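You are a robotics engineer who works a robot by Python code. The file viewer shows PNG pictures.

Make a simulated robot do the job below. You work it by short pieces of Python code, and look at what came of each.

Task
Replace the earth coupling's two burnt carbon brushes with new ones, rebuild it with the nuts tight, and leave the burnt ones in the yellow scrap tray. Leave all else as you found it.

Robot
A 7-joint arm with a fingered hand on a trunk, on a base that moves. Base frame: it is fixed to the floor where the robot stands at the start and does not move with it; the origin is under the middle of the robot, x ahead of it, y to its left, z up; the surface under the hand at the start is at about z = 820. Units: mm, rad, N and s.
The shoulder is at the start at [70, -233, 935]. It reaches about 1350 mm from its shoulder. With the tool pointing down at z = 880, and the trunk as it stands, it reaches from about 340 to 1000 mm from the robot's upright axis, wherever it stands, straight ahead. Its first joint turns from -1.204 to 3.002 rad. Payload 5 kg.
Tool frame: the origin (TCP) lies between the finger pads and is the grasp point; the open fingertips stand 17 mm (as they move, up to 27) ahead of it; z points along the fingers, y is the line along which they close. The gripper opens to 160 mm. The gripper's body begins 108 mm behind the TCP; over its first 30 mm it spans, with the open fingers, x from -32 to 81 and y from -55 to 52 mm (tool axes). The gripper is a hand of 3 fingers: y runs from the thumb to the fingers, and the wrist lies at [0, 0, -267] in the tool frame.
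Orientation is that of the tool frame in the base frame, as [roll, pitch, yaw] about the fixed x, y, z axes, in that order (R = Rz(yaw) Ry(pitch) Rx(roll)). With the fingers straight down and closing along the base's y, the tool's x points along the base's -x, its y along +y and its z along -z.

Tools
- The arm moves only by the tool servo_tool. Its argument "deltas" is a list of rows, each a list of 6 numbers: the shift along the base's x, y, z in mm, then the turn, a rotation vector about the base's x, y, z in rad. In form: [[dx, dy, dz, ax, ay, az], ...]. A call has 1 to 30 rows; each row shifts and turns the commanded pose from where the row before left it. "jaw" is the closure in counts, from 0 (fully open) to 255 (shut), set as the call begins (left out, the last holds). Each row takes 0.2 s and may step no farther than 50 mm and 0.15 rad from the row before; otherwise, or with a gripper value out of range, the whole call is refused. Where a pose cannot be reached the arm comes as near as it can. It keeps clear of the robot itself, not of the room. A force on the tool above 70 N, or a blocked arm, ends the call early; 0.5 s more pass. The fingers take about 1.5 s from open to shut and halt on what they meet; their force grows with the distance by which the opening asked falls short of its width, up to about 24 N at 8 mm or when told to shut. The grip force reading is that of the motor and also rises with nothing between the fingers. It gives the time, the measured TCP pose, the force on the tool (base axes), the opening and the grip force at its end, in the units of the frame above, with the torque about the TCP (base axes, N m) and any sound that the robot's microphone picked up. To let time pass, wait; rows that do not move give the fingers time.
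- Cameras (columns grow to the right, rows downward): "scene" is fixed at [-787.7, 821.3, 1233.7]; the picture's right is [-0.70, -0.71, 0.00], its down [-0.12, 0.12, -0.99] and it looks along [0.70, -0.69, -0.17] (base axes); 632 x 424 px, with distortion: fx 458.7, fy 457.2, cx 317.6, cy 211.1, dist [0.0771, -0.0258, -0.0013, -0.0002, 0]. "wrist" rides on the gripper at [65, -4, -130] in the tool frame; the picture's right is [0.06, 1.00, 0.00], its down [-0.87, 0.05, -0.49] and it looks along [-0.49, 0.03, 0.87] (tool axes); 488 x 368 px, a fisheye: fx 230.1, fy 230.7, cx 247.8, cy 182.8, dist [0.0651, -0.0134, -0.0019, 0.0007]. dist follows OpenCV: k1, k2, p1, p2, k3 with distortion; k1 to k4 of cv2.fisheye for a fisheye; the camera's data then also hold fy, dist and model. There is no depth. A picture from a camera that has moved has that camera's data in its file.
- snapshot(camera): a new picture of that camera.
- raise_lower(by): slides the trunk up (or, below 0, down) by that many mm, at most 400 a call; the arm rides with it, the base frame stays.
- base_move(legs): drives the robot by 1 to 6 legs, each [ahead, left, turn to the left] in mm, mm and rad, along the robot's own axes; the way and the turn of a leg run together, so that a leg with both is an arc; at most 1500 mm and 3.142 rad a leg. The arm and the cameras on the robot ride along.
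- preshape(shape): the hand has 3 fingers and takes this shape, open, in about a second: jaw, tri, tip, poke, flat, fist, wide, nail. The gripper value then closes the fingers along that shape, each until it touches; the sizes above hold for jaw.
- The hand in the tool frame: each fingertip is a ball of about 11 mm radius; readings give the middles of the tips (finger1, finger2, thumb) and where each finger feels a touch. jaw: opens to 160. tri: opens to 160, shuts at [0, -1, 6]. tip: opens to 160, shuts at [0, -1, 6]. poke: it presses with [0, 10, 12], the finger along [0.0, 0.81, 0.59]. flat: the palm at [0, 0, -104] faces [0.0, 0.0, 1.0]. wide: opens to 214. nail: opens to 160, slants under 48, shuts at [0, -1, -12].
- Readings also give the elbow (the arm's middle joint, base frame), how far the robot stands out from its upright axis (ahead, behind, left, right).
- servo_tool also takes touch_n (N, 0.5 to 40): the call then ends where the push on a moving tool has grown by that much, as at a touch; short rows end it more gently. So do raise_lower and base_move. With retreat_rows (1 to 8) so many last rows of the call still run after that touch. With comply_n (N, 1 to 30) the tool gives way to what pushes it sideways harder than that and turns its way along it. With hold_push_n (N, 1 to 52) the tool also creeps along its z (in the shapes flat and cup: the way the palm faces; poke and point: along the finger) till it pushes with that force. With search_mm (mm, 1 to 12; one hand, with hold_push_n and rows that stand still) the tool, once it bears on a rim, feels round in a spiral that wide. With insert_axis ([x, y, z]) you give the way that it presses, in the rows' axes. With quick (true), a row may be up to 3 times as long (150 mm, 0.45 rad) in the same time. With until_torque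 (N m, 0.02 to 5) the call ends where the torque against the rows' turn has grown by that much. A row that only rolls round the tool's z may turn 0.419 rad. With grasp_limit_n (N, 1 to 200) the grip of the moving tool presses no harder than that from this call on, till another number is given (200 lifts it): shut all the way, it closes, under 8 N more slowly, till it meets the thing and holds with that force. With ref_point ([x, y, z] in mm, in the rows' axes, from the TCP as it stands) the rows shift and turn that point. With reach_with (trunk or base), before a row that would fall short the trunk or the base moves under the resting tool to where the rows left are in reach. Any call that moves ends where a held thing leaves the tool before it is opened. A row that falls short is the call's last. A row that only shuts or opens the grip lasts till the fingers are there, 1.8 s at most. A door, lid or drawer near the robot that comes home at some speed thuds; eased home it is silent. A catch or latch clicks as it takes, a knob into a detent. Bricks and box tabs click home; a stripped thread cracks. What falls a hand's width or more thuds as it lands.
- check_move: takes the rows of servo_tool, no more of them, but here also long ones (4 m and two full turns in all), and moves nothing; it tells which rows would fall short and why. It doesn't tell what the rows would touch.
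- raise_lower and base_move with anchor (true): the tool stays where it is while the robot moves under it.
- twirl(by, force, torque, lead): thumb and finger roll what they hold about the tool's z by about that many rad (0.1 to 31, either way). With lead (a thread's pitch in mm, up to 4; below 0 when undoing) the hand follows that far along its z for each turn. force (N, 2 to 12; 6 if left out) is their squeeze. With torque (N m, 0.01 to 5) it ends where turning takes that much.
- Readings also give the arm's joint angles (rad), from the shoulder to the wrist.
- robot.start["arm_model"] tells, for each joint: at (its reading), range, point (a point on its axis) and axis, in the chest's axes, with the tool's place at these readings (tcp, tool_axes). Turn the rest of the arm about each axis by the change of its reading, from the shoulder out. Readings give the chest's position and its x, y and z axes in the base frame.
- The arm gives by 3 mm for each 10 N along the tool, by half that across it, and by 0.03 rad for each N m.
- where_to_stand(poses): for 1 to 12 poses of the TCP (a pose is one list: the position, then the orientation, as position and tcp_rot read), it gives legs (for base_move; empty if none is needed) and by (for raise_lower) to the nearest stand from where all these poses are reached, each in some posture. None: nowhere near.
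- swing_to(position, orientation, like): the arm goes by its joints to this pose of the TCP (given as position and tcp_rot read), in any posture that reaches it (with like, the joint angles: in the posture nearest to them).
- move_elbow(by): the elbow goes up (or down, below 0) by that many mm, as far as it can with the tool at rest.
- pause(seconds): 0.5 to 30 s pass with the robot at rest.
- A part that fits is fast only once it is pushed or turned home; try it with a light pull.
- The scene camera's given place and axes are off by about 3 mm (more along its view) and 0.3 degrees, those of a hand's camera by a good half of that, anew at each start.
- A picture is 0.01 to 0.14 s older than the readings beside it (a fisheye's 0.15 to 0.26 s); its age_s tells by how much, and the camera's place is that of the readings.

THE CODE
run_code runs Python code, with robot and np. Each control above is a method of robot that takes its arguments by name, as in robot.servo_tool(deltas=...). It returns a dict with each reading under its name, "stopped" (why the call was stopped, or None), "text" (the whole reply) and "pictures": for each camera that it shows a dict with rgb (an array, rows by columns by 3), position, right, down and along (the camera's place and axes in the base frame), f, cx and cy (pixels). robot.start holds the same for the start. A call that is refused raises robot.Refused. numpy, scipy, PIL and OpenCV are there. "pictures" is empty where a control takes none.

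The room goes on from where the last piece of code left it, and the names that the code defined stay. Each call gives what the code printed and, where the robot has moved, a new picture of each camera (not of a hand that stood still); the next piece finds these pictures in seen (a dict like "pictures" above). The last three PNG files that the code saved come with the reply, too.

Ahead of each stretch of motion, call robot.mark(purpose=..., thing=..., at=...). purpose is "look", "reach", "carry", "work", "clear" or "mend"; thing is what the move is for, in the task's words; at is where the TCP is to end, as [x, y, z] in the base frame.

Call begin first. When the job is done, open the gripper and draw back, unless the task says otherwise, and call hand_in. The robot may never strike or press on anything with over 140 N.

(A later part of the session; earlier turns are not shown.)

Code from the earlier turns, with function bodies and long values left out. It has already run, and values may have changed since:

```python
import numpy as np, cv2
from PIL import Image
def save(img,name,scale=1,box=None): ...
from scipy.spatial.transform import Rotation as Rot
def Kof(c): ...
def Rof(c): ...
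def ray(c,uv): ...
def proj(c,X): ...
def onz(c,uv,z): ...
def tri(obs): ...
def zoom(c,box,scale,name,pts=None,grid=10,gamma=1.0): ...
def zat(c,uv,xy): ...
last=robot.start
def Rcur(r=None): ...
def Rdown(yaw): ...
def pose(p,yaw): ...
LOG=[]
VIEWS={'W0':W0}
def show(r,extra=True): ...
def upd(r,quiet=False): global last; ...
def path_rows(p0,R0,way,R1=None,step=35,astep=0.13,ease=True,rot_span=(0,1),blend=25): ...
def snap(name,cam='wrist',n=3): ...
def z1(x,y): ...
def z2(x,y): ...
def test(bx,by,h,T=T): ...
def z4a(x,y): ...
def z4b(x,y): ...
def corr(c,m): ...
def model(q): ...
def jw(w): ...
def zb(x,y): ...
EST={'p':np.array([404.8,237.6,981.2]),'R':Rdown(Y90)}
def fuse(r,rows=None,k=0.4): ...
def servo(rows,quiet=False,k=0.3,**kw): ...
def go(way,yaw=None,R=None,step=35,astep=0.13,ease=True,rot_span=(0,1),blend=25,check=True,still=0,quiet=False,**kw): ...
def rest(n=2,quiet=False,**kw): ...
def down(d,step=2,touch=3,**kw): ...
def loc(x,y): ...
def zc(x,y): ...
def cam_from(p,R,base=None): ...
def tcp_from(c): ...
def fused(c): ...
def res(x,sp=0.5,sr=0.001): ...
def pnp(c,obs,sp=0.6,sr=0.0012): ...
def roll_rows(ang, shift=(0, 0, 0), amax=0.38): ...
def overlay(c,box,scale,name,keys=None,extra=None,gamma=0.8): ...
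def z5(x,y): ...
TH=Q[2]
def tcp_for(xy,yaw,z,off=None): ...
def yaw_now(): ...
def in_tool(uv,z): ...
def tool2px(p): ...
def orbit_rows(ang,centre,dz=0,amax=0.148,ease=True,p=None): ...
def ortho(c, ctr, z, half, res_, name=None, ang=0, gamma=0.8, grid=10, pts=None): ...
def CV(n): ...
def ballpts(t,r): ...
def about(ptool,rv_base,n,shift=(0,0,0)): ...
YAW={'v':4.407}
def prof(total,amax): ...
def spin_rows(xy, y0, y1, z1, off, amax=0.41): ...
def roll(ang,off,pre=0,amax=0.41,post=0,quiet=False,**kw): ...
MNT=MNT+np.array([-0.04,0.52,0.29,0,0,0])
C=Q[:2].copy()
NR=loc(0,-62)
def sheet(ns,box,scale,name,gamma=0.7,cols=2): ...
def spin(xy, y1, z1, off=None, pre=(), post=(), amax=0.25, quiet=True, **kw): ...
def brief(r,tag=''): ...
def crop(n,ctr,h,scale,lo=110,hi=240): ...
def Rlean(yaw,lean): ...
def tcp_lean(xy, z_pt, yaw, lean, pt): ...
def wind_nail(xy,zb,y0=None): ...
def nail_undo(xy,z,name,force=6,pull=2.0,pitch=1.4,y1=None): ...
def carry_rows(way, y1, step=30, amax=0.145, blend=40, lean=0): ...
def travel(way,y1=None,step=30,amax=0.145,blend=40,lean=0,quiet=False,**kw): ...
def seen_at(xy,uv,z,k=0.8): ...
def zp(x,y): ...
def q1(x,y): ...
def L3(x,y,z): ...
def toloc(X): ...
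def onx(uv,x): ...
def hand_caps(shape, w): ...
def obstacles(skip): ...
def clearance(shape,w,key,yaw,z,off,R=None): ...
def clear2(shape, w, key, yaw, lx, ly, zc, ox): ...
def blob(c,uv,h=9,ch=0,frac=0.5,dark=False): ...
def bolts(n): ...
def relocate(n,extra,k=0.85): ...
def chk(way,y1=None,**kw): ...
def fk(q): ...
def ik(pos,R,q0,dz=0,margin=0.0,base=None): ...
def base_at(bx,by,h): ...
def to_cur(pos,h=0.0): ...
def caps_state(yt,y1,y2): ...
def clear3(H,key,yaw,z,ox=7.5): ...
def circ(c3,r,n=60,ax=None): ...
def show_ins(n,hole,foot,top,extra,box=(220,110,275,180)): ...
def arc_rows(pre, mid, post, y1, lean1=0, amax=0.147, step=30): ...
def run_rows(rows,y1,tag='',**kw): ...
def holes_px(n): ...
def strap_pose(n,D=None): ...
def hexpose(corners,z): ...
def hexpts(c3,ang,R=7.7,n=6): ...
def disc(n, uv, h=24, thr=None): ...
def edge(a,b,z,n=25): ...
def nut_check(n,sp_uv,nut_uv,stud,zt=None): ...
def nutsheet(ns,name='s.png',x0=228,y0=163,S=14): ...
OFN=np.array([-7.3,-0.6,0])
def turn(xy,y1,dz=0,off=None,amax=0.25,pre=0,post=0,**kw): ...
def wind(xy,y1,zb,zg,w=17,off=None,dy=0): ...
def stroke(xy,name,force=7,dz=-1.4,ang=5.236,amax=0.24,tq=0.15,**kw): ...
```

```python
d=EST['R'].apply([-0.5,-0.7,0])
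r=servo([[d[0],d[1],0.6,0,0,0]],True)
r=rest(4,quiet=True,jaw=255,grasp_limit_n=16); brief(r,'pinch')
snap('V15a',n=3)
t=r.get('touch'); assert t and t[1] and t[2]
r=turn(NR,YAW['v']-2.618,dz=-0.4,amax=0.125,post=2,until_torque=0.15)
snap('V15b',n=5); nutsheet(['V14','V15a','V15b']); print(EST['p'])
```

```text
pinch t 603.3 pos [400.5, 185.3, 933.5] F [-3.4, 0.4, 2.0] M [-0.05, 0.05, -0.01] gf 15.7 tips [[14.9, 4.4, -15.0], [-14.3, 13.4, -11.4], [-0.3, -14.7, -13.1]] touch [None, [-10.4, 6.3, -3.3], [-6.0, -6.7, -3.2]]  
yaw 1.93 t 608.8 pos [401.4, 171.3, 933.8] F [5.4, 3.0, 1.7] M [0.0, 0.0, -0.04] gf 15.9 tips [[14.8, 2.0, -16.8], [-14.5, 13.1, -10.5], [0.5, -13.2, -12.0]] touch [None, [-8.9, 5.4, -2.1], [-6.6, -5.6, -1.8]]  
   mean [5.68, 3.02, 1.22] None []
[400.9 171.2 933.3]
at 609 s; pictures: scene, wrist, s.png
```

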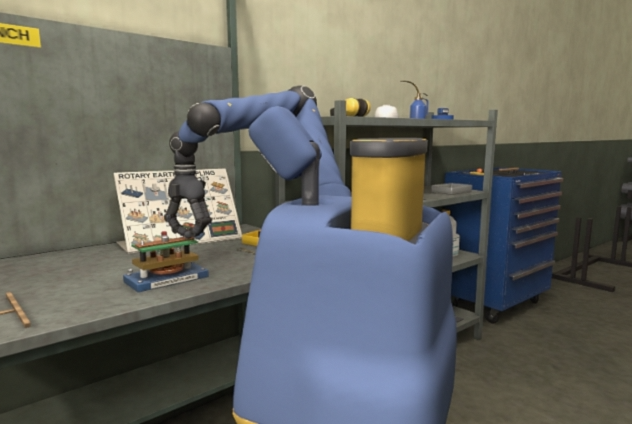

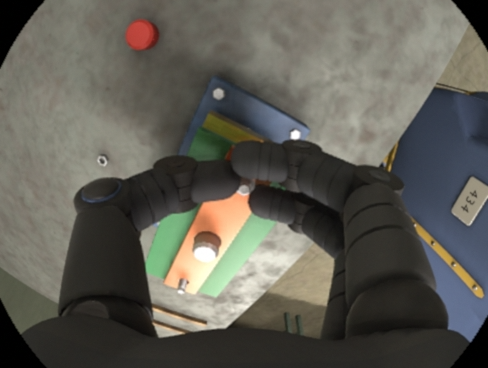

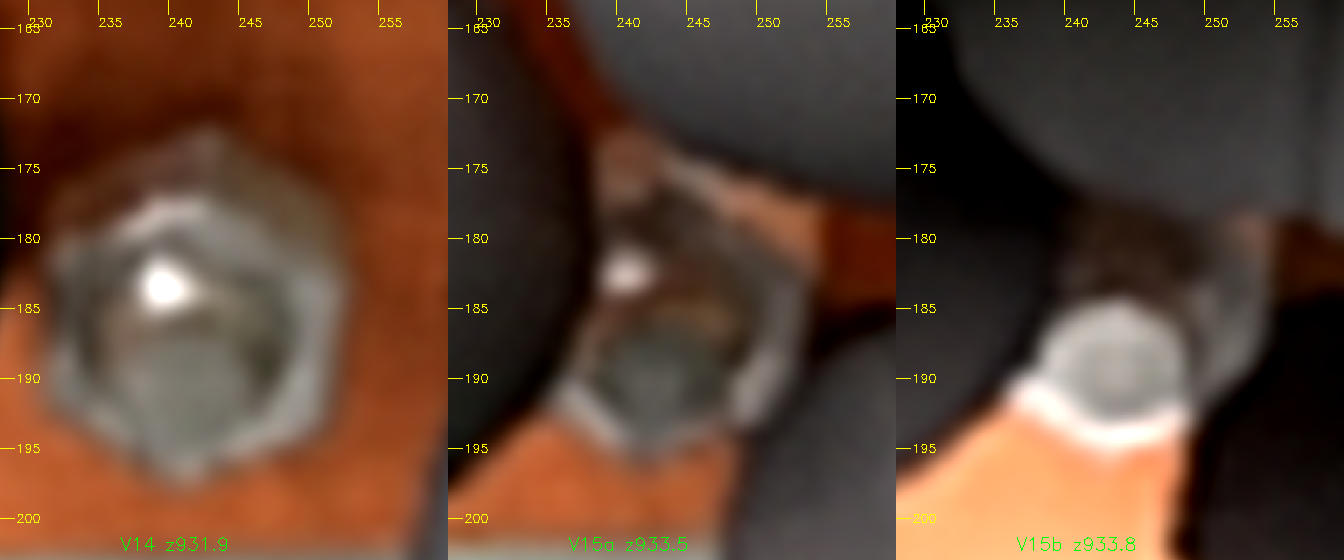

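```python
def nut_torque(r,xy):
    F=np.array(r.get('mean force') or r['contact_force']); o=Rdown(YAW['v']).apply(OFN)
    return round(r['moment'][2]-(o[0]*F[1]-o[1]*F[0])/1000,3)
def turn2(xy,y1,dz=0,amax=0.125,shift=(0,0),post=2,**kw):
    y0=YAW['v']; u=prof(y1-y0,amax)
    Ps=np.array([tcp_for(xy,y0+a*(y1-y0),a*dz,OFN)+np.r_[shift,0]*min(1,i/3) for i,a in enumerate(u)])
    rows=[list(Ps[i+1]-Ps[i])+[0,0,(u[i+1]-u[i])*(y1-y0)] for i in range(len(u)-1)]+[[0]*6]*post
    yb=yaw_now(); r=servo(rows,True,k=0.3,**kw); ang=y1-y0
    YAW['v']=y0+(yaw_now()-yb-ang/2+np.pi)%(2*np.pi)-np.pi+ang/2 if r['stopped'] else y1
    brief(r,'yaw %.2f'%YAW['v']); print('   mean',r.get('mean force'),'nut torque',nut_torque(r,xy))
    return r
r=turn2(NR,4.55-5.236,dz=-0.6,shift=(0.7,0.35),until_torque=0.15)
snap('V16',n=5); nutsheet(['V13b','V15b','V16']); print(EST['p']); print(r['text'])
```

```text
yaw -0.69 t 614.3 pos [393.9, 182.4, 932.8] F [-2.3, -3.3, 1.3] M [0.01, -0.05, -0.05] gf 16.3 tips [[14.8, 2.0, -16.8], [-14.5, 13.1, -10.5], [0.5, -13.2, -12.0]] touch [None, [-8.6, 6.1, -1.6], [-6.1, -5.8, -2.5]]  
   mean [-2.02, -2.58, 0.94] nut torque -0.026
[394.2 183.3 932.7]
time_s: 614.3
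position: [393.9, 182.4, 932.8]
tcp_rot: [-3.137, 0.0, 2.45]
contact_force: [-2.3, -3.3, 1.3]
mean force: [-2.02, -2.58, 0.94]
moment: [0.01, -0.05, -0.05]
width: 0.0
grip_force: 16.3
shape: nail
fingertips: [[14.8, 2.0, -16.8], [-14.5, 13.1, -10.5], [0.5, -13.2, -12.0]]
touch: [-, [-8.6, 6.1, -1.6], [-6.1, -5.8, -2.5]]
joint angles: [2.559, 0.613, -1.864, 2.279, -1.265, 0.798, 2.752]
elbow: [417.0, -256.4, 1332.3]
joints allow a turn about the tool's z of: [0.175, -5.76]
trunk travel left (down, up): [-328.0, 612.0]
robot x, y, heading: [-104.5, 98.9, 0.391]
stands out: [572.0, 280.0, 280.0, 620.0]
chest position: [-99.7, 97.7, 936.9]
chest axes: [[0.9246, 0.3808, -0.0027], [-0.3808, 0.9246, 0.0036], [0.0038, -0.0023, 1.0]]
stops so far: 1, the hardest at 75 N
at 614 s; pictures: scene, wrist, s.png
```

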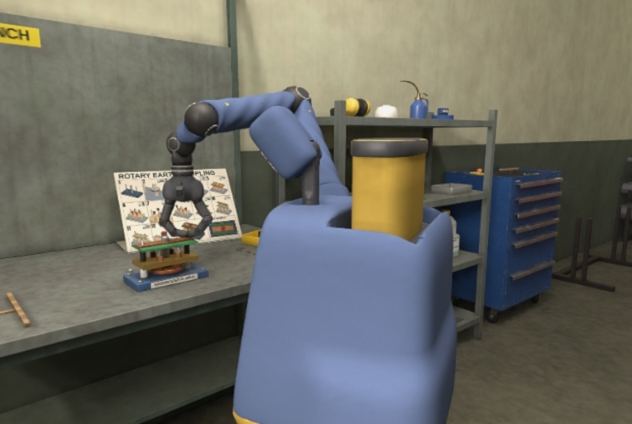

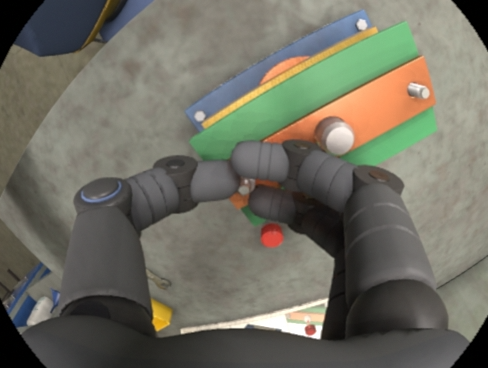

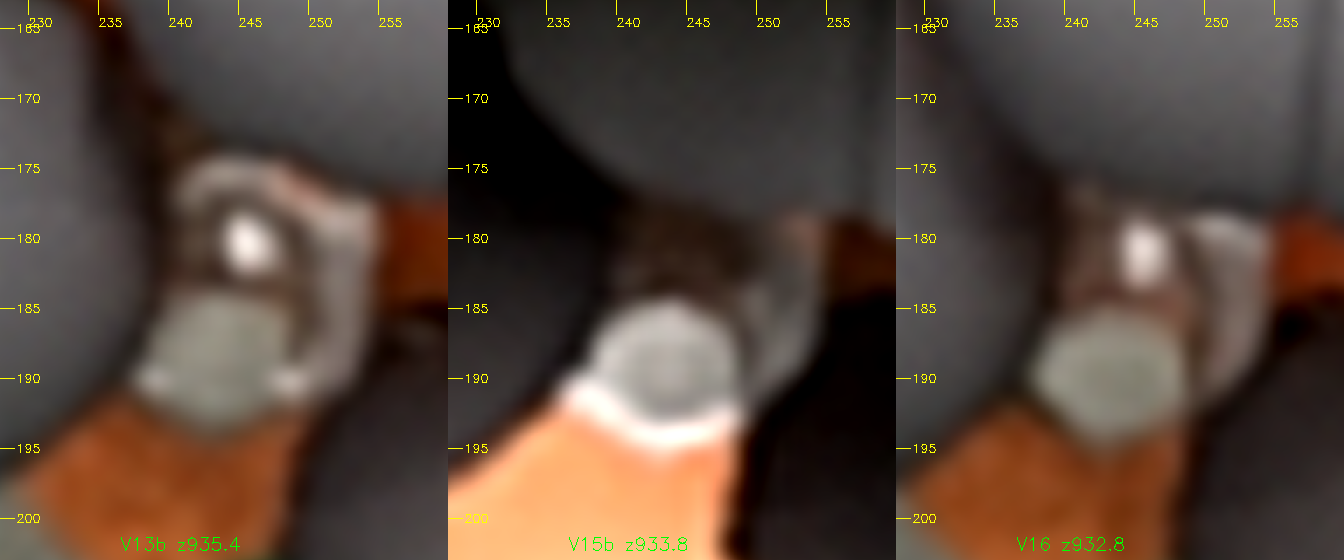

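```python
r=wind(NR,4.55,941.0,933.6,w=15.5); print(LOG[-2].get('touch'),LOG[-2]['contact_force'])
snap('V17',n=6); nutsheet(['V12','V14','V17']); print(EST['p']); print(disc('V17',(238,83)))
```

```text
wind t 621.5 pos [400.3, 186.7, 935.3] F [0.0, -0.5, 0.4] M [0.04, 0.03, -0.01] gf 0.0 tips [[15.3, 19.2, -11.0], [-15.2, 17.6, -12.0], [0.2, -19.7, -13.7]] touch None  
[[21.9, 46.9, -12.6], None, None] [-0.2, -2.6, 1.6]
[400.6 185.8 934.1]
(array([240.1,  82. ]), np.float64(16.459290354272706))
at 622 s; pictures: scene, wrist, s.png
```

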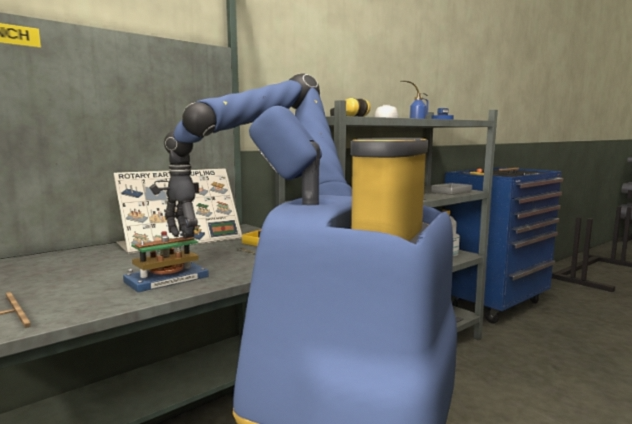

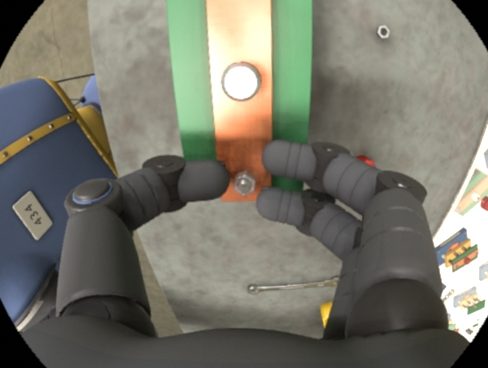

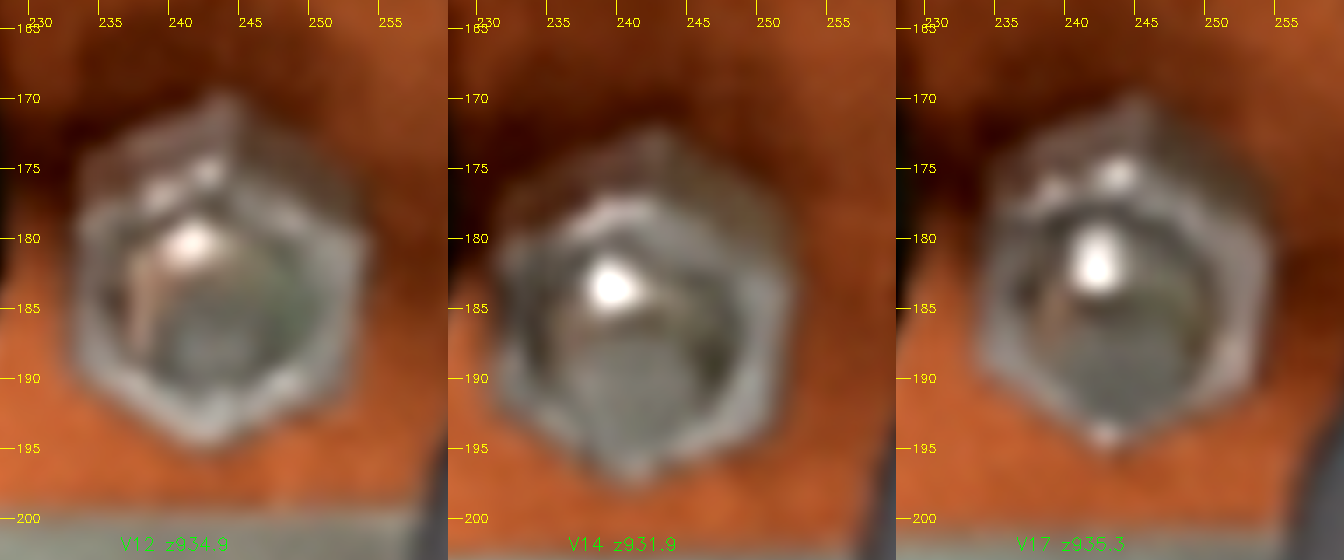

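```python
def nut_height(n,nut_uv,stud=NR):
    c=VIEWS[n]; uv,rr=disc(n,(238,81))
    z=935.7-(rr-16.34)/0.1375
    cc=corr(cam_from(np.r_[c['tcp'][:2],z],Rdown(4.55)),MNT); Xs=onz(cc,[uv],948.5)[0]
    cc=dict(cc); cc['position']=cc['position']+np.r_[C-Xs[:2],0]
    zs=np.arange(934,950,0.05); e=[np.linalg.norm(proj(cc,np.r_[stud,k])[0][1]-nut_uv[1]) for k in zs]
    return round(z,1),round(zs[int(np.argmin(e))],2)
for n,uv in (('V10',(242.8,184.9)),('V12',(243.2,184.7)),('V14',(241.9,187.0)),('V17',(244.2,184.5))): print(n,nut_height(n,uv))
```

```text
V10 (np.float64(935.7), np.float64(943.4))
V12 (np.float64(934.9), np.float64(942.0))
V14 (np.float64(932.0), np.float64(941.45))
V17 (np.float64(934.8), np.float64(940.35))
at 622 s; pictures: none, as the robot has not moved
```

```python
pt=in_tool((244.2,184.5),-5.5); print(pt)
d=EST['R'].apply([pt[0]+7.4,pt[1]+0.3,0])
r=servo([[d[0],d[1],-1.7,0,0,0]],True)
r=rest(4,quiet=True,jaw=255,grasp_limit_n=18); brief(r,'pinch')
snap('V18a',n=3)
t=r.get('touch'); assert t and t[1] and t[2]
r=turn2(NR,YAW['v']-2.618,dz=-0.3,until_torque=0.13)
snap('V18b',n=5); nutsheet(['V17','V18a','V18b']); print(EST['p'])
```

```text
[-7.8  0.2 -5.5]
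pinch t 623.7 pos [399.5, 185.4, 932.7] F [-0.2, -0.1, 2.6] M [0.0, 0.02, 0.0] gf 11.3 tips [[15.4, 6.3, -14.4], [-15.3, 12.1, -11.2], [0.4, -13.7, -13.6]] touch [None, [-10.2, 6.4, -2.8], [-7.1, -6.2, -2.4]]  
yaw 1.93 t 629.3 pos [401.8, 170.9, 933.6] F [3.3, 0.6, 3.2] M [-0.03, 0.0, -0.03] gf 17.4 tips [[15.0, 0.8, -15.9], [-14.4, 13.9, -9.5], [-0.8, -13.7, -12.3]] touch [None, [-8.7, 7.0, -0.9], [-6.5, -6.2, -2.6]]  
   mean [3.66, 1.25, 3.49] nut torque -0.002
[401.1 171.3 932.4]
at 629 s; pictures: scene, wrist, s.png
```

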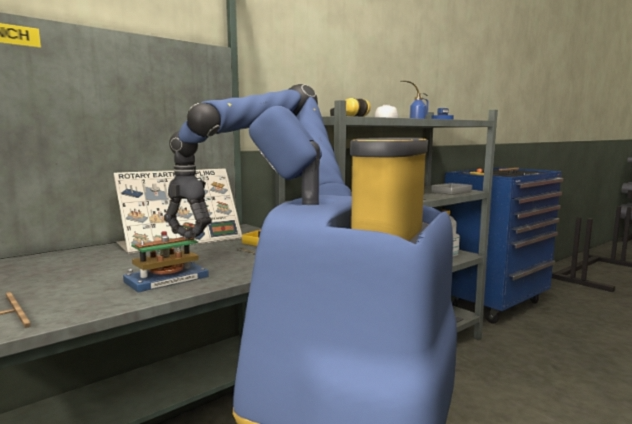

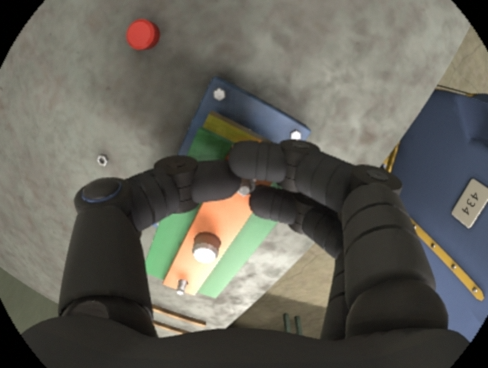

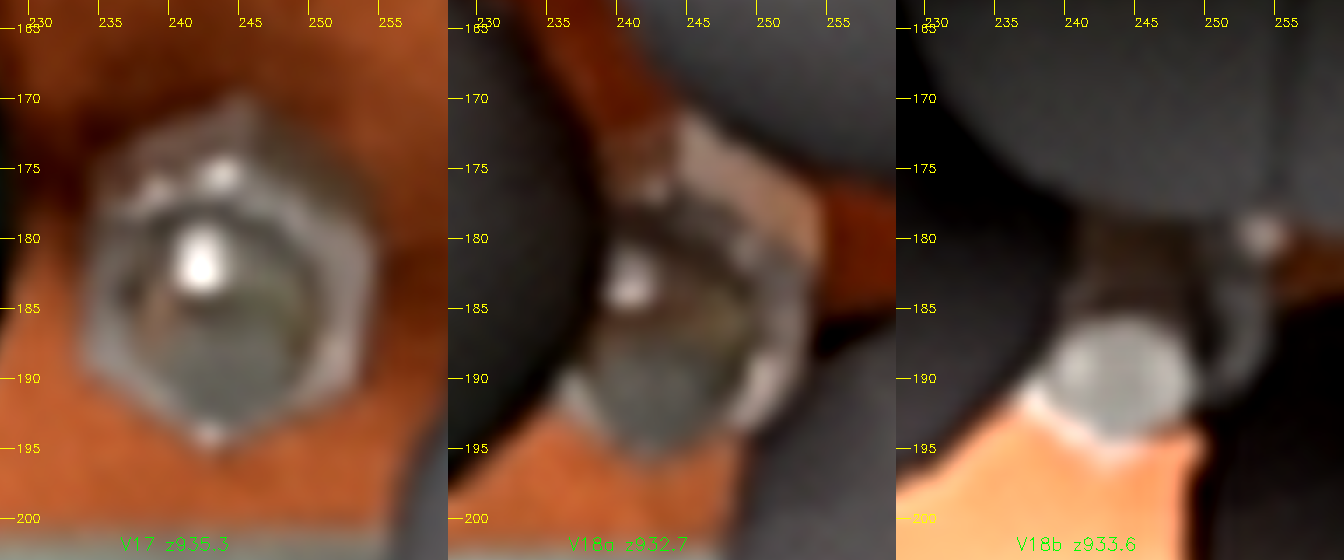

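```python
r=turn2(NR,4.55-5.236,dz=-0.1,shift=(0.25,0.1),until_torque=0.12)
snap('V19',n=5); nutsheet(['V16','V18b','V19']); print(EST['p']); print(r['text'])
```

```text
yaw -0.69 t 636.0 pos [393.8, 182.7, 933.1] F [-4.1, -4.3, 1.7] M [-0.02, 0.01, 0.07] gf 18.3 tips [[15.0, 0.8, -15.9], [-14.4, 13.9, -9.5], [-0.8, -13.7, -12.3]] touch [None, [-11.0, 6.9, -0.6], [-4.1, -5.8, -2.4]]  
   mean [-3.67, -4.11, 2.35] nut torque 0.11
[394.  183.3 932.5]
time_s: 636.0
position: [393.8, 182.7, 933.1]
tcp_rot: [-3.141, -0.004, 2.46]
contact_force: [-4.1, -4.3, 1.7]
mean force: [-3.67, -4.11, 2.35]
moment: [-0.02, 0.01, 0.07]
width: 0.0
grip_force: 18.3
shape: nail
fingertips: [[15.0, 0.8, -15.9], [-14.4, 13.9, -9.5], [-0.8, -13.7, -12.3]]
touch: [-, [-11.0, 6.9, -0.6], [-4.1, -5.8, -2.4]]
joint angles: [2.571, 0.613, -1.881, 2.281, -1.244, 0.799, 2.745]
elbow: [411.8, -258.8, 1336.5]
joints allow a turn about the tool's z of: [0.175, -5.76]
trunk travel left (down, up): [-328.0, 612.0]
robot x, y, heading: [-104.5, 98.9, 0.391]
stands out: [572.0, 280.0, 280.0, 621.0]
chest position: [-99.8, 97.5, 936.8]
chest axes: [[0.9246, 0.3808, -0.0025], [-0.3808, 0.9246, 0.0036], [0.0037, -0.0024, 1.0]]
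stops so far: 1, the hardest at 75 N
at 636 s; pictures: scene, wrist, s.png
```

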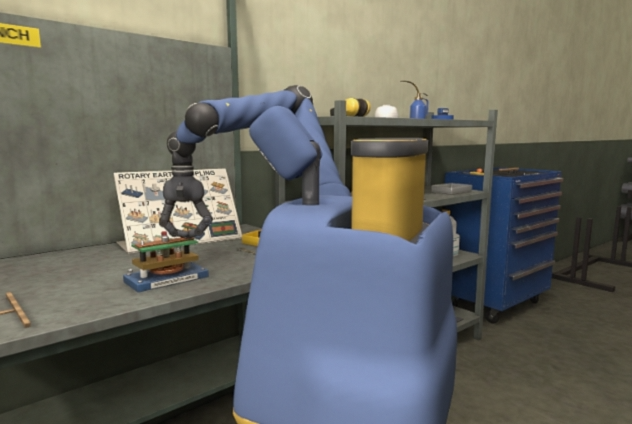

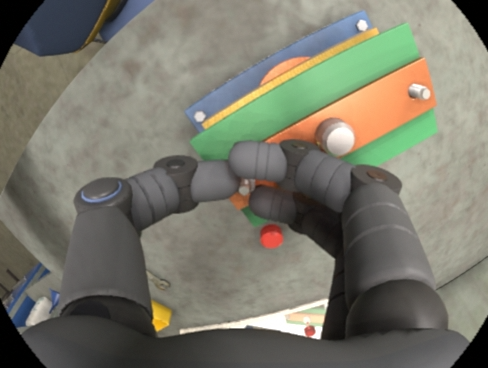

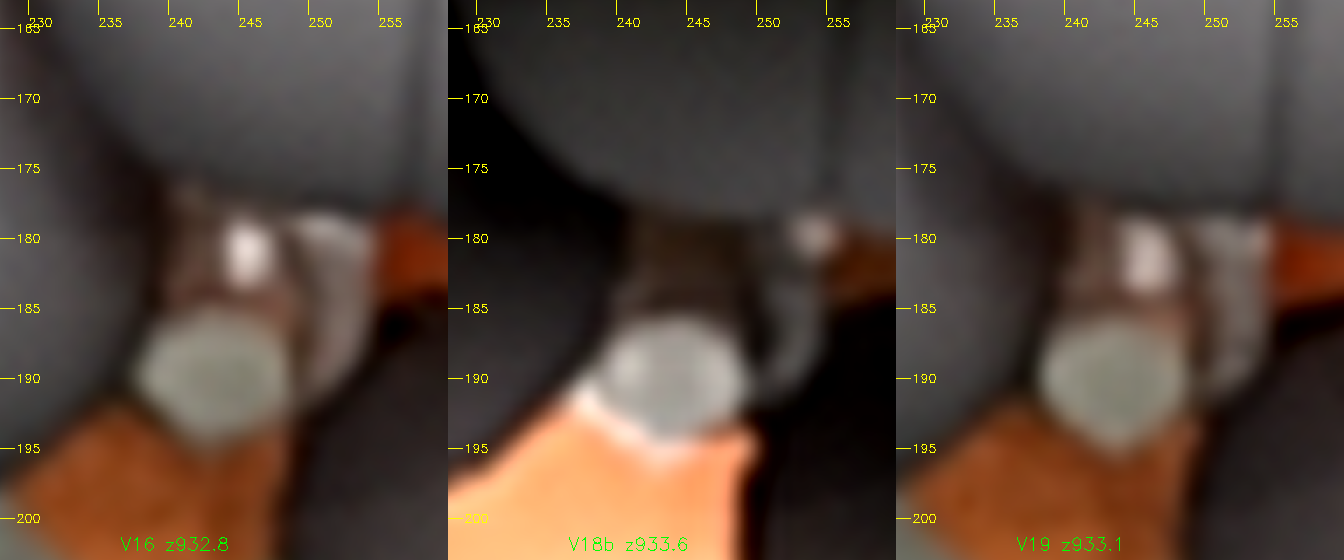

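```python
def torque_mean(n=4):
    v=[]
    for i in range(n):
        r=rest(1,quiet=True); v.append(nut_torque(r,None))
    print('nut torque',v,np.mean(v).round(3),'F',r.get('mean force'),'gf',r['grip_force'],r.get('touch'))
r=rest(2,quiet=True,grasp_limit_n=200,jaw=255); brief(r); print(nut_torque(r,NR))
r=turn2(NR,YAW['v']-0.15,amax=0.04,shift=(-0.3,-0.3),until_torque=0.2)
torque_mean(3)
snap('V20',n=5); nutsheet(['V19','V20']); print(EST['p'],last['tcp_rot'])
```

```text
t 636.6 pos [393.8, 182.7, 933.2] F [-4.1, -4.5, 2.6] M [0.01, -0.01, 0.09] gf 24.0 tips [[14.8, -0.3, -16.5], [-14.4, 13.9, -9.5], [-0.8, -13.7, -12.3]] touch [None, [-10.9, 7.3, -0.7], [-2.7, -8.0, -1.6]]  
0.129
yaw -0.84 t 638.1 pos [393.4, 183.7, 932.6] F [-1.9, -2.0, 0.7] M [0.01, 0.01, 0.15] gf 23.9 tips [[14.8, -0.3, -16.5], [-14.4, 13.9, -9.5], [-0.8, -13.7, -12.3]] touch [None, [-11.2, 6.4, -1.4], [-2.3, -6.4, -2.1]]  
   mean [-1.88, -1.8, 1.85] nut torque 0.169
nut torque [np.float64(0.207), np.float64(0.195), np.float64(0.194)] 0.199 F [-1.75, -0.78, 0.88] gf 24.5 [None, [-11.6, 6.6, -1.1], [-2.7, -6.4, -1.6]]
[393.7 183.7 932.6] [-3.137, -0.002, 2.314]
at 639 s; pictures: scene, wrist, s.png
```

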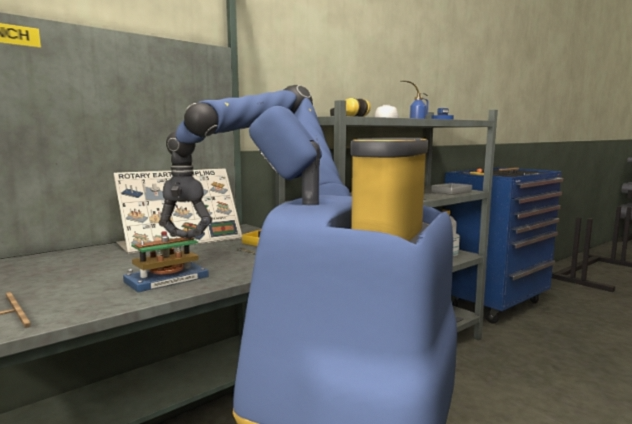

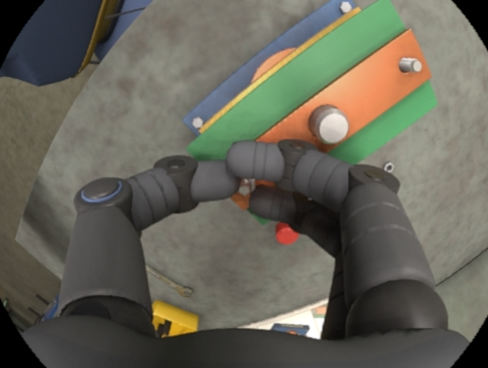

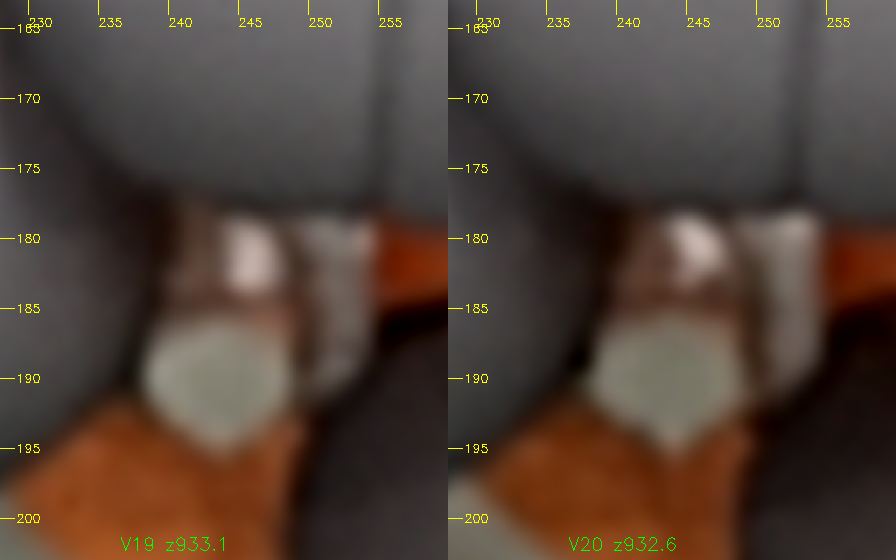

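```python
for L in LOG:
    if 'fingertips' in L and 30<L.get('time_s',0)<175: print(L['time_s'],L.get('shape'),L['position'],round((L['tcp_rot'][2]+np.pi),2),'F',L['contact_force'],'Mz',L['moment'][2],'gf',L['grip_force'],L.get('touch'),(L.get('stopped') or '')[:70], {k:v for k,v in L.items() if 'roll' in k or 'twirl' in k or 'sound' in k or 'heard' in k})
```

```text
30.6 nail [397.9, 177.8, 941.6] 0.98 F [0.3, 0.7, 0.6] Mz 0.02 gf 0.1 None  {}
32.8 nail [398.0, 179.2, 929.6] 0.97 F [-0.1, -0.7, 1.2] Mz 0.04 gf 0.0 None  {}
48.5 nail [392.6, 181.2, 934.8] 4.11 F [-3.1, 2.4, -0.4] Mz 0.03 gf 12.3 None  {'fingers rolled': -3.142}
51.6 nail [392.2, 181.4, 934.4] 4.11 F [-0.4, 0.3, 0.1] Mz -0.02 gf 0.1 None  {}
54.3 nail [399.1, 176.6, 935.6] 0.97 F [-0.7, 0.2, 0.4] Mz 0.03 gf 0.0 None  {}
57.5 nail [406.2, 174.4, 936.7] 5.69 F [0.4, -0.2, 0.5] Mz -0.01 gf 0.3 None  {}
59.1 nail [405.0, 175.6, 929.9] 5.69 F [0.8, 1.0, 4.7] Mz -0.02 gf 0.1 None  {}
59.7 nail [404.4, 173.9, 930.2] 5.69 F [-0.3, 0.7, 2.4] Mz -0.05 gf 0.0 None  {}
61.6 nail [403.6, 172.0, 932.1] 5.69 F [-3.0, -6.2, 6.8] Mz 0.06 gf 20.5 [[9.3, 6.0, -1.7], None, [6.5, -0.9, -6.1]]  {}
64.3 nail [405.0, 170.3, 933.0] 5.69 F [0.0, -0.8, 0.6] Mz 0.02 gf 0.1 None  {}
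65.3 nail [404.1, 172.2, 972.0] 5.69 F [0.0, 0.5, 0.6] Mz 0.0 gf 0.1 None  {}
66.2 tip [405.3, 173.7, 972.9] 5.69 F [-1.1, -0.1, -0.7] Mz -0.02 gf 0.0 None  {}
68.4 tip [405.5, 173.9, 954.3] 5.69 F [-0.3, 0.2, 0.2] Mz 0.01 gf 1.2 None  {}
69.9 tip [405.6, 173.3, 950.8] 5.69 F [-0.2, -0.5, -0.6] Mz 0.0 gf 0.0 None  {}
71.0 tip [406.0, 173.3, 950.5] 5.69 F [0.6, 0.4, 2.8] Mz -0.01 gf 0.0 None  {}
72.3 tip [405.4, 174.0, 950.0] 5.69 F [-0.4, 2.2, -0.7] Mz -0.04 gf 16.2 [[9.9, 3.0, 8.0], None, None]  {}
74.3 tip [407.4, 177.9, 951.8] 6.18 F [7.5, -1.0, 4.8] Mz -0.04 gf 15.7 [[12.1, 5.9, 17.6], None, [3.5, -3.2, 6.9]]  {}
75.6 tip [407.3, 175.9, 949.5] 6.19 F [5.4, -2.3, 8.9] Mz -0.07 gf 24.0 [[11.8, 5.5, 17.1], None, None]  {}
77.9 tip [407.0, 181.5, 951.5] 0.5 F [3.3, -1.3, 8.3] Mz -0.08 gf 23.9 [[11.7, 5.6, 16.8], None, None]  {}
84.0 tip [395.1, 171.0, 950.2] 4.41 F [3.5, 2.1, 3.9] Mz -0.03 gf 23.7 [[10.9, 5.6, 17.6], None, None]  {}
85.7 tip [394.9, 171.1, 950.0] 4.41 F [0.1, -0.3, -0.1] Mz 0.01 gf 0.1 None  {}
86.5 tip [395.3, 170.5, 950.3] 4.4 F [-0.9, -0.1, -0.7] Mz 0.01 gf 0.1 None  {}
90.1 tip [404.2, 173.3, 952.0] 5.64 F [0.0, 0.0, -0.4] Mz 0.02 gf 0.1 None  {}
95.2 tip [397.4, 171.7, 953.1] 4.59 F [-1.1, -0.4, 4.1] Mz 0.0 gf 4.6 [[10.8, 6.3, 15.7], None, [3.7, -3.3, 10.3]]  {}
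100.6 tip [404.7, 173.8, 950.3] 5.62 F [-0.1, 0.0, 0.0] Mz -0.02 gf 0.1 None  {}
105.5 tip [398.7, 171.3, 951.9] 4.59 F [2.7, -0.3, 4.1] Mz -0.05 gf 7.3 [[10.9, 6.0, 15.0], None, [-0.7, -3.6, 6.9]]  {}
111.4 tip [374.1, 184.9, 951.2] 0.34 F [-29.2, 11.7, -1.5] Mz 0.96 gf 0.1 [None, [-20.6, 23.6, 19.7], None] stopped in row 16: the force on the tool passed its limit at 75 N (the {}
112.8 tip [371.8, 184.6, 972.6] 0.31 F [-0.7, -0.2, 0.2] Mz 0.0 gf 0.1 None  {}
115.1 tip [405.7, 172.2, 971.9] 5.63 F [-0.4, -0.6, 0.3] Mz 0.04 gf 0.1 None  {}
116.4 tip [404.6, 175.1, 955.7] 5.64 F [-0.4, -0.1, 0.0] Mz 0.01 gf 0.1 None  {}
117.0 tip [404.2, 174.2, 952.6] 5.63 F [-0.4, -0.5, 0.8] Mz -0.02 gf 0.0 None  {}
118.5 tip [404.0, 174.3, 953.0] 5.63 F [-1.4, -0.8, 0.8] Mz -0.01 gf 5.1 [[11.7, 6.1, 13.8], None, [3.0, -3.2, 9.5]]  {}
124.0 tip [398.6, 170.3, 953.6] 4.59 F [-1.0, -1.2, 4.0] Mz -0.02 gf 7.8 [[10.5, 4.6, 15.6], None, [1.9, -3.2, 8.9]]  {}
131.7 tip [405.3, 173.4, 951.5] 5.64 F [0.3, -0.5, 0.5] Mz -0.02 gf 0.1 None  {}
132.9 tip [405.9, 173.9, 953.6] 5.64 F [0.6, 1.0, 2.8] Mz 0.0 gf 5.4 [[11.8, 4.6, 14.7], None, [6.1, -4.4, 9.4]]  {}
136.1 tip [402.6, 184.4, 954.3] 0.92 F [-4.1, 2.4, 5.6] Mz -0.06 gf 8.1 [[11.2, 5.0, 17.5], None, [-0.3, -2.1, 7.7]]  {}
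137.4 tip [403.2, 184.3, 956.0] 0.92 F [-3.2, 0.3, 0.6] Mz 0.0 gf 7.9 [[11.0, 5.5, 18.1], None, None]  {}
138.7 tip [402.8, 185.2, 960.9] 0.92 F [-1.8, -0.1, -0.2] Mz -0.02 gf 7.4 [[9.4, 2.1, 13.1], None, None]  {}
139.6 tip [402.9, 182.5, 969.9] 0.92 F [0.0, 0.1, 0.9] Mz -0.01 gf 0.0 None  {}
140.5 nail [403.3, 182.8, 969.9] 0.92 F [0.0, 0.4, 0.0] Mz 0.0 gf 0.0 None  {}
141.2 nail [403.6, 182.6, 967.4] 0.92 F [-0.2, -0.1, 0.4] Mz 0.01 gf 0.1 None  {}
142.1 nail [403.6, 182.7, 967.6] 0.92 F [-0.4, -1.0, 0.5] Mz 0.02 gf 0.1 None  {}
144.3 nail [404.5, 184.3, 936.9] 0.92 F [-1.3, -0.3, -0.8] Mz -0.01 gf 0.1 None  {}
145.4 nail [402.6, 184.6, 932.8] 0.92 F [0.2, -0.6, -0.7] Mz 0.0 gf 0.0 None  {}
146.3 nail [401.2, 184.4, 932.3] 0.92 F [-0.4, -1.2, 2.6] Mz -0.02 gf 0.0 None  {}
148.3 nail [401.4, 185.0, 929.9] 0.92 F [-1.2, -1.3, 5.0] Mz 0.08 gf 4.8 None  {}
149.8 nail [401.6, 183.5, 930.4] 0.92 F [-1.6, -0.6, -3.6] Mz -0.03 gf 4.9 [[9.7, 3.3, -2.5], None, [5.3, -6.1, -2.0]]  {}
153.1 nail [390.4, 179.8, 930.9] 2.73 F [2.3, 2.9, -3.9] Mz 0.03 gf 5.2 [[10.5, 4.0, -2.3], None, [3.4, -7.3, -5.0]]  {}
156.4 nail [398.5, 170.1, 931.4] 4.53 F [1.7, -0.8, -2.2] Mz -0.01 gf 4.9 [[9.9, 2.9, -2.5], None, [5.4, -6.5, -1.7]]  {}
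157.7 nail [398.0, 169.8, 932.7] 4.52 F [-0.7, 0.2, 0.5] Mz 0.0 gf 0.1 None  {}
158.3 nail [398.9, 170.7, 938.3] 4.53 F [-0.3, 0.7, -0.3] Mz 0.0 gf 0.0 None  {}
163.5 nail [404.5, 173.9, 938.0] 5.62 F [-0.1, 0.0, 0.1] Mz 0.01 gf 0.0 None  {}
164.3 nail [404.2, 174.1, 931.8] 5.63 F [0.7, -1.1, 0.1] Mz -0.01 gf 0.1 None  {}
165.4 nail [404.0, 174.0, 931.9] 5.63 F [0.0, 0.5, 0.4] Mz 0.02 gf 2.9 [[10.7, 5.5, -3.5], None, [4.1, -6.7, -5.2]]  {}
171.5 nail [399.6, 170.3, 935.2] 4.59 F [1.1, 2.2, 0.5] Mz -0.02 gf 4.9 [[9.2, 6.4, -2.3], None, [6.1, -7.0, -1.3]]  {}
172.6 nail [398.1, 169.5, 937.6] 4.59 F [0.9, 0.1, -1.3] Mz 0.0 gf 5.5 [[10.2, 6.0, -2.3], None, [6.4, -7.7, -0.7]]  {}
173.8 nail [398.2, 169.5, 937.9] 4.59 F [0.3, 0.2, -0.2] Mz -0.01 gf 0.0 None  {}
174.6 nail [398.4, 170.4, 940.2] 4.58 F [-0.2, 1.8, -0.4] Mz 0.0 gf 0.2 None  {}
at 639 s; pictures: none, as the robot has not moved
```

```python
r=wind(NR,-0.80+2.094,940.0,933.2,w=15.5); print(LOG[-2].get('touch'),LOG[-2]['contact_force'])
snap('V21',n=6); nutsheet(['V17','V21']); print(EST['p'],last['tcp_rot'])
```

```text
wind t 643.4 pos [398.1, 171.2, 933.2] F [0.1, 0.5, 0.1] M [-0.01, -0.02, -0.02] gf 0.0 tips [[15.3, 17.6, -12.3], [-14.2, 18.7, -11.6], [0.5, -19.8, -12.4]] touch None  
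None [0.2, -0.5, -0.3]
[396.9 171.3 933.2] [3.134, 0.002, -1.848]
at 643 s; pictures: scene, wrist, s.png
```

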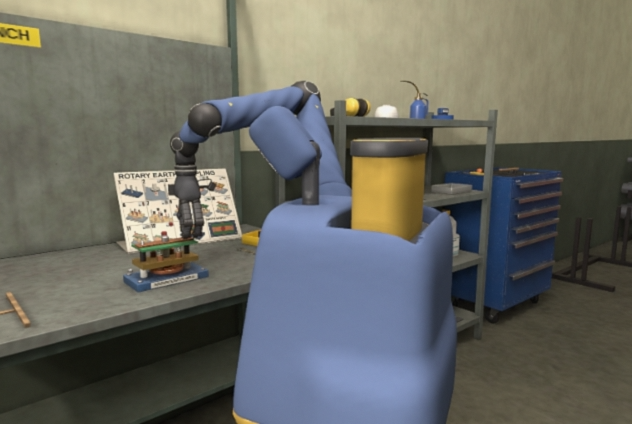

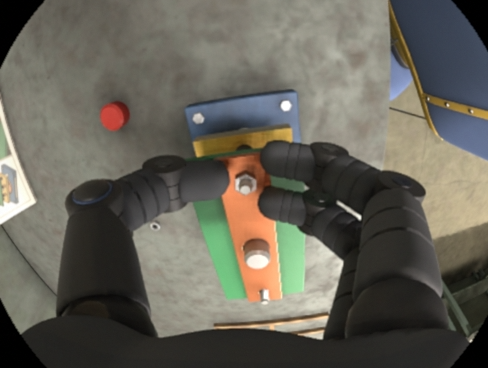

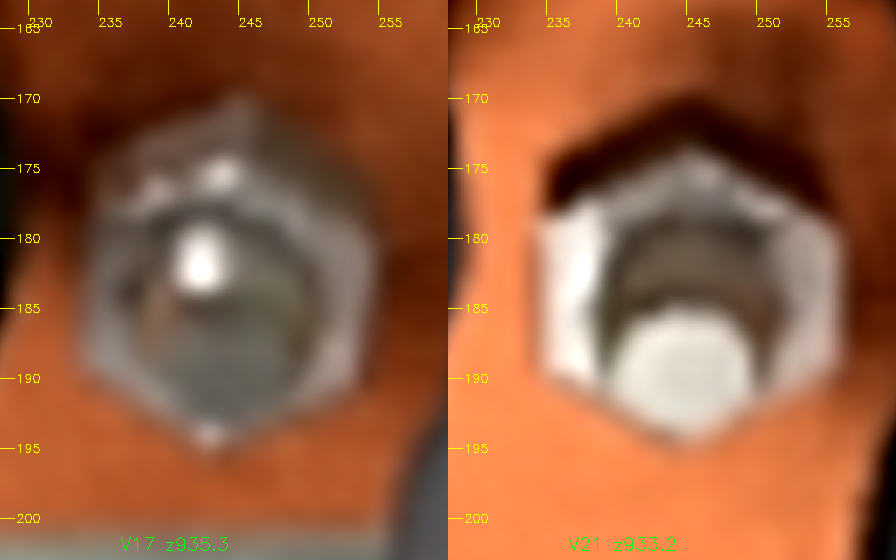

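```python
pt=in_tool((245.2,184.3),-6.3); print(pt)
d=EST['R'].apply([pt[0]+7.4,pt[1]+0.1,0])
r=servo([[d[0],d[1],-0.7,0,0,0]],True)
r=rest(5,quiet=True,jaw=255,grasp_limit_n=200); brief(r,'pinch'); print(nut_torque(r,NR))
snap('V22a',n=3)
t=r.get('touch'); assert t and t[1] and t[2]
r=turn2(NR,YAW['v']-0.3,amax=0.05,until_torque=0.4)
torque_mean(2)
snap('V22b',n=5); nutsheet(['V21','V22a','V22b']); print(EST['p'],last['tcp_rot'])
```

```text
[-7.2  0.8 -6.3]
pinch t 645.4 pos [397.5, 169.6, 933.0] F [3.5, 0.0, 1.7] M [0.0, -0.01, 0.04] gf 24.4 tips [[14.9, 1.2, -17.4], [-14.6, 13.1, -11.0], [-0.3, -13.5, -13.0]] touch [None, [-11.0, 7.0, -0.5], [-3.2, -6.3, -1.6]]  
0.047
yaw 0.99 t 647.3 pos [395.7, 171.9, 933.0] F [8.7, 0.2, 3.1] M [0.0, -0.02, -0.02] gf 23.9 tips [[14.9, 1.2, -17.4], [-15.0, 15.0, -10.3], [-0.3, -13.5, -13.0]] touch [None, [-8.6, 8.1, -1.1], [-4.4, -6.1, -2.0]]  
   mean [8.13, 0.13, 2.63] nut torque 0.027
nut torque [np.float64(0.046), np.float64(-0.018)] 0.014 F [9.01, 0.02, 3.29] gf 24.2 [None, [-9.8, 7.7, -1.4], [-3.9, -5.9, -2.4]]
[395.3 171.9 932.9] [3.136, 0.007, -2.151]
at 648 s; pictures: scene, wrist, s.png
```

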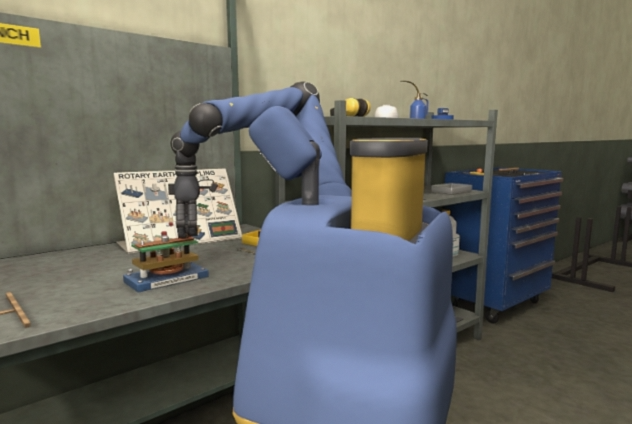

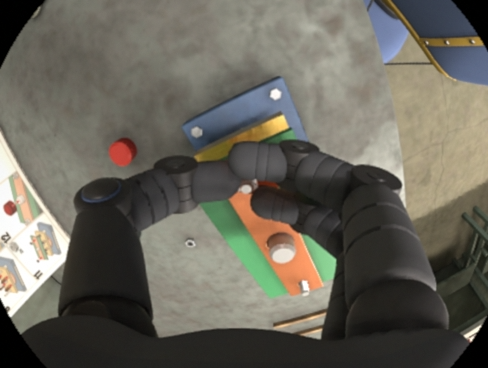

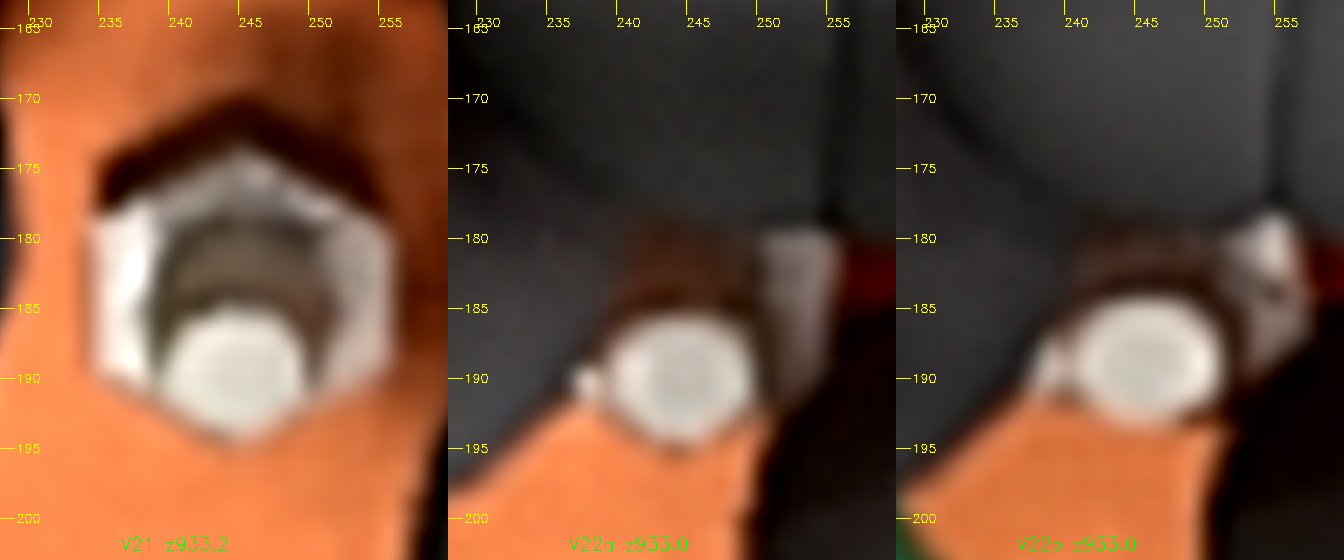

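```python
robot.mark(purpose='clear',thing='first nut',at=list(map(float,EST['p']+[20,0,35])))
r=rest(3,quiet=True,jaw=jw(20)); brief(r)
snap('V23',n=8); print(last['tcp_rot'],VIEWS['V21']['rot'])
def rectify(n,zt,ctr,half=12,S=22):
    # view of the plane at tool depth zt, turned into world axes, centred on pixel ctr
    c=VIEWS[n]; p0=in_tool(ctr,zt); R=Rot.from_euler('xyz',c['rot'])
    g=np.arange(-half*S,half*S)/S; X,Y=np.meshgrid(g,-g)
    L=Rot.from_euler('z',TH).apply(np.c_[X.ravel(),Y.ravel(),0*X.ravel()]); T=R.inv().apply(L); T[:,2]=0
    uv=tool2px(p0+T).astype(np.float32).reshape(len(g),len(g),2)
    im=cv2.remap(c['rgb'],uv[...,0],uv[...,1],cv2.INTER_LANCZOS4).copy(); cv2.putText(im,n,(5,20),0,0.7,(0,255,0),2); return im
Image.fromarray(np.hstack([rectify('V17',-5.5,(244.2,184.5)),rectify('V21',-6.3,(245.2,184.3)),rectify('V23',-6.5,(245.5,184))])).save('s.png')
nutsheet(['V21','V23'],'s2.png')
```

```text
t 650.5 pos [396.1, 170.9, 932.6] F [0.2, -0.5, -0.7] M [-0.01, -0.01, 0.01] gf 0.1 tips [[15.0, 19.8, -12.5], [-15.6, 20.9, -10.3], [0.1, -22.5, -12.9]] touch None  
[3.136, 0.005, -2.149] [ 3.1  0.  -1.8]
at 651 s; pictures: scene, wrist, s.png, s2.png
```

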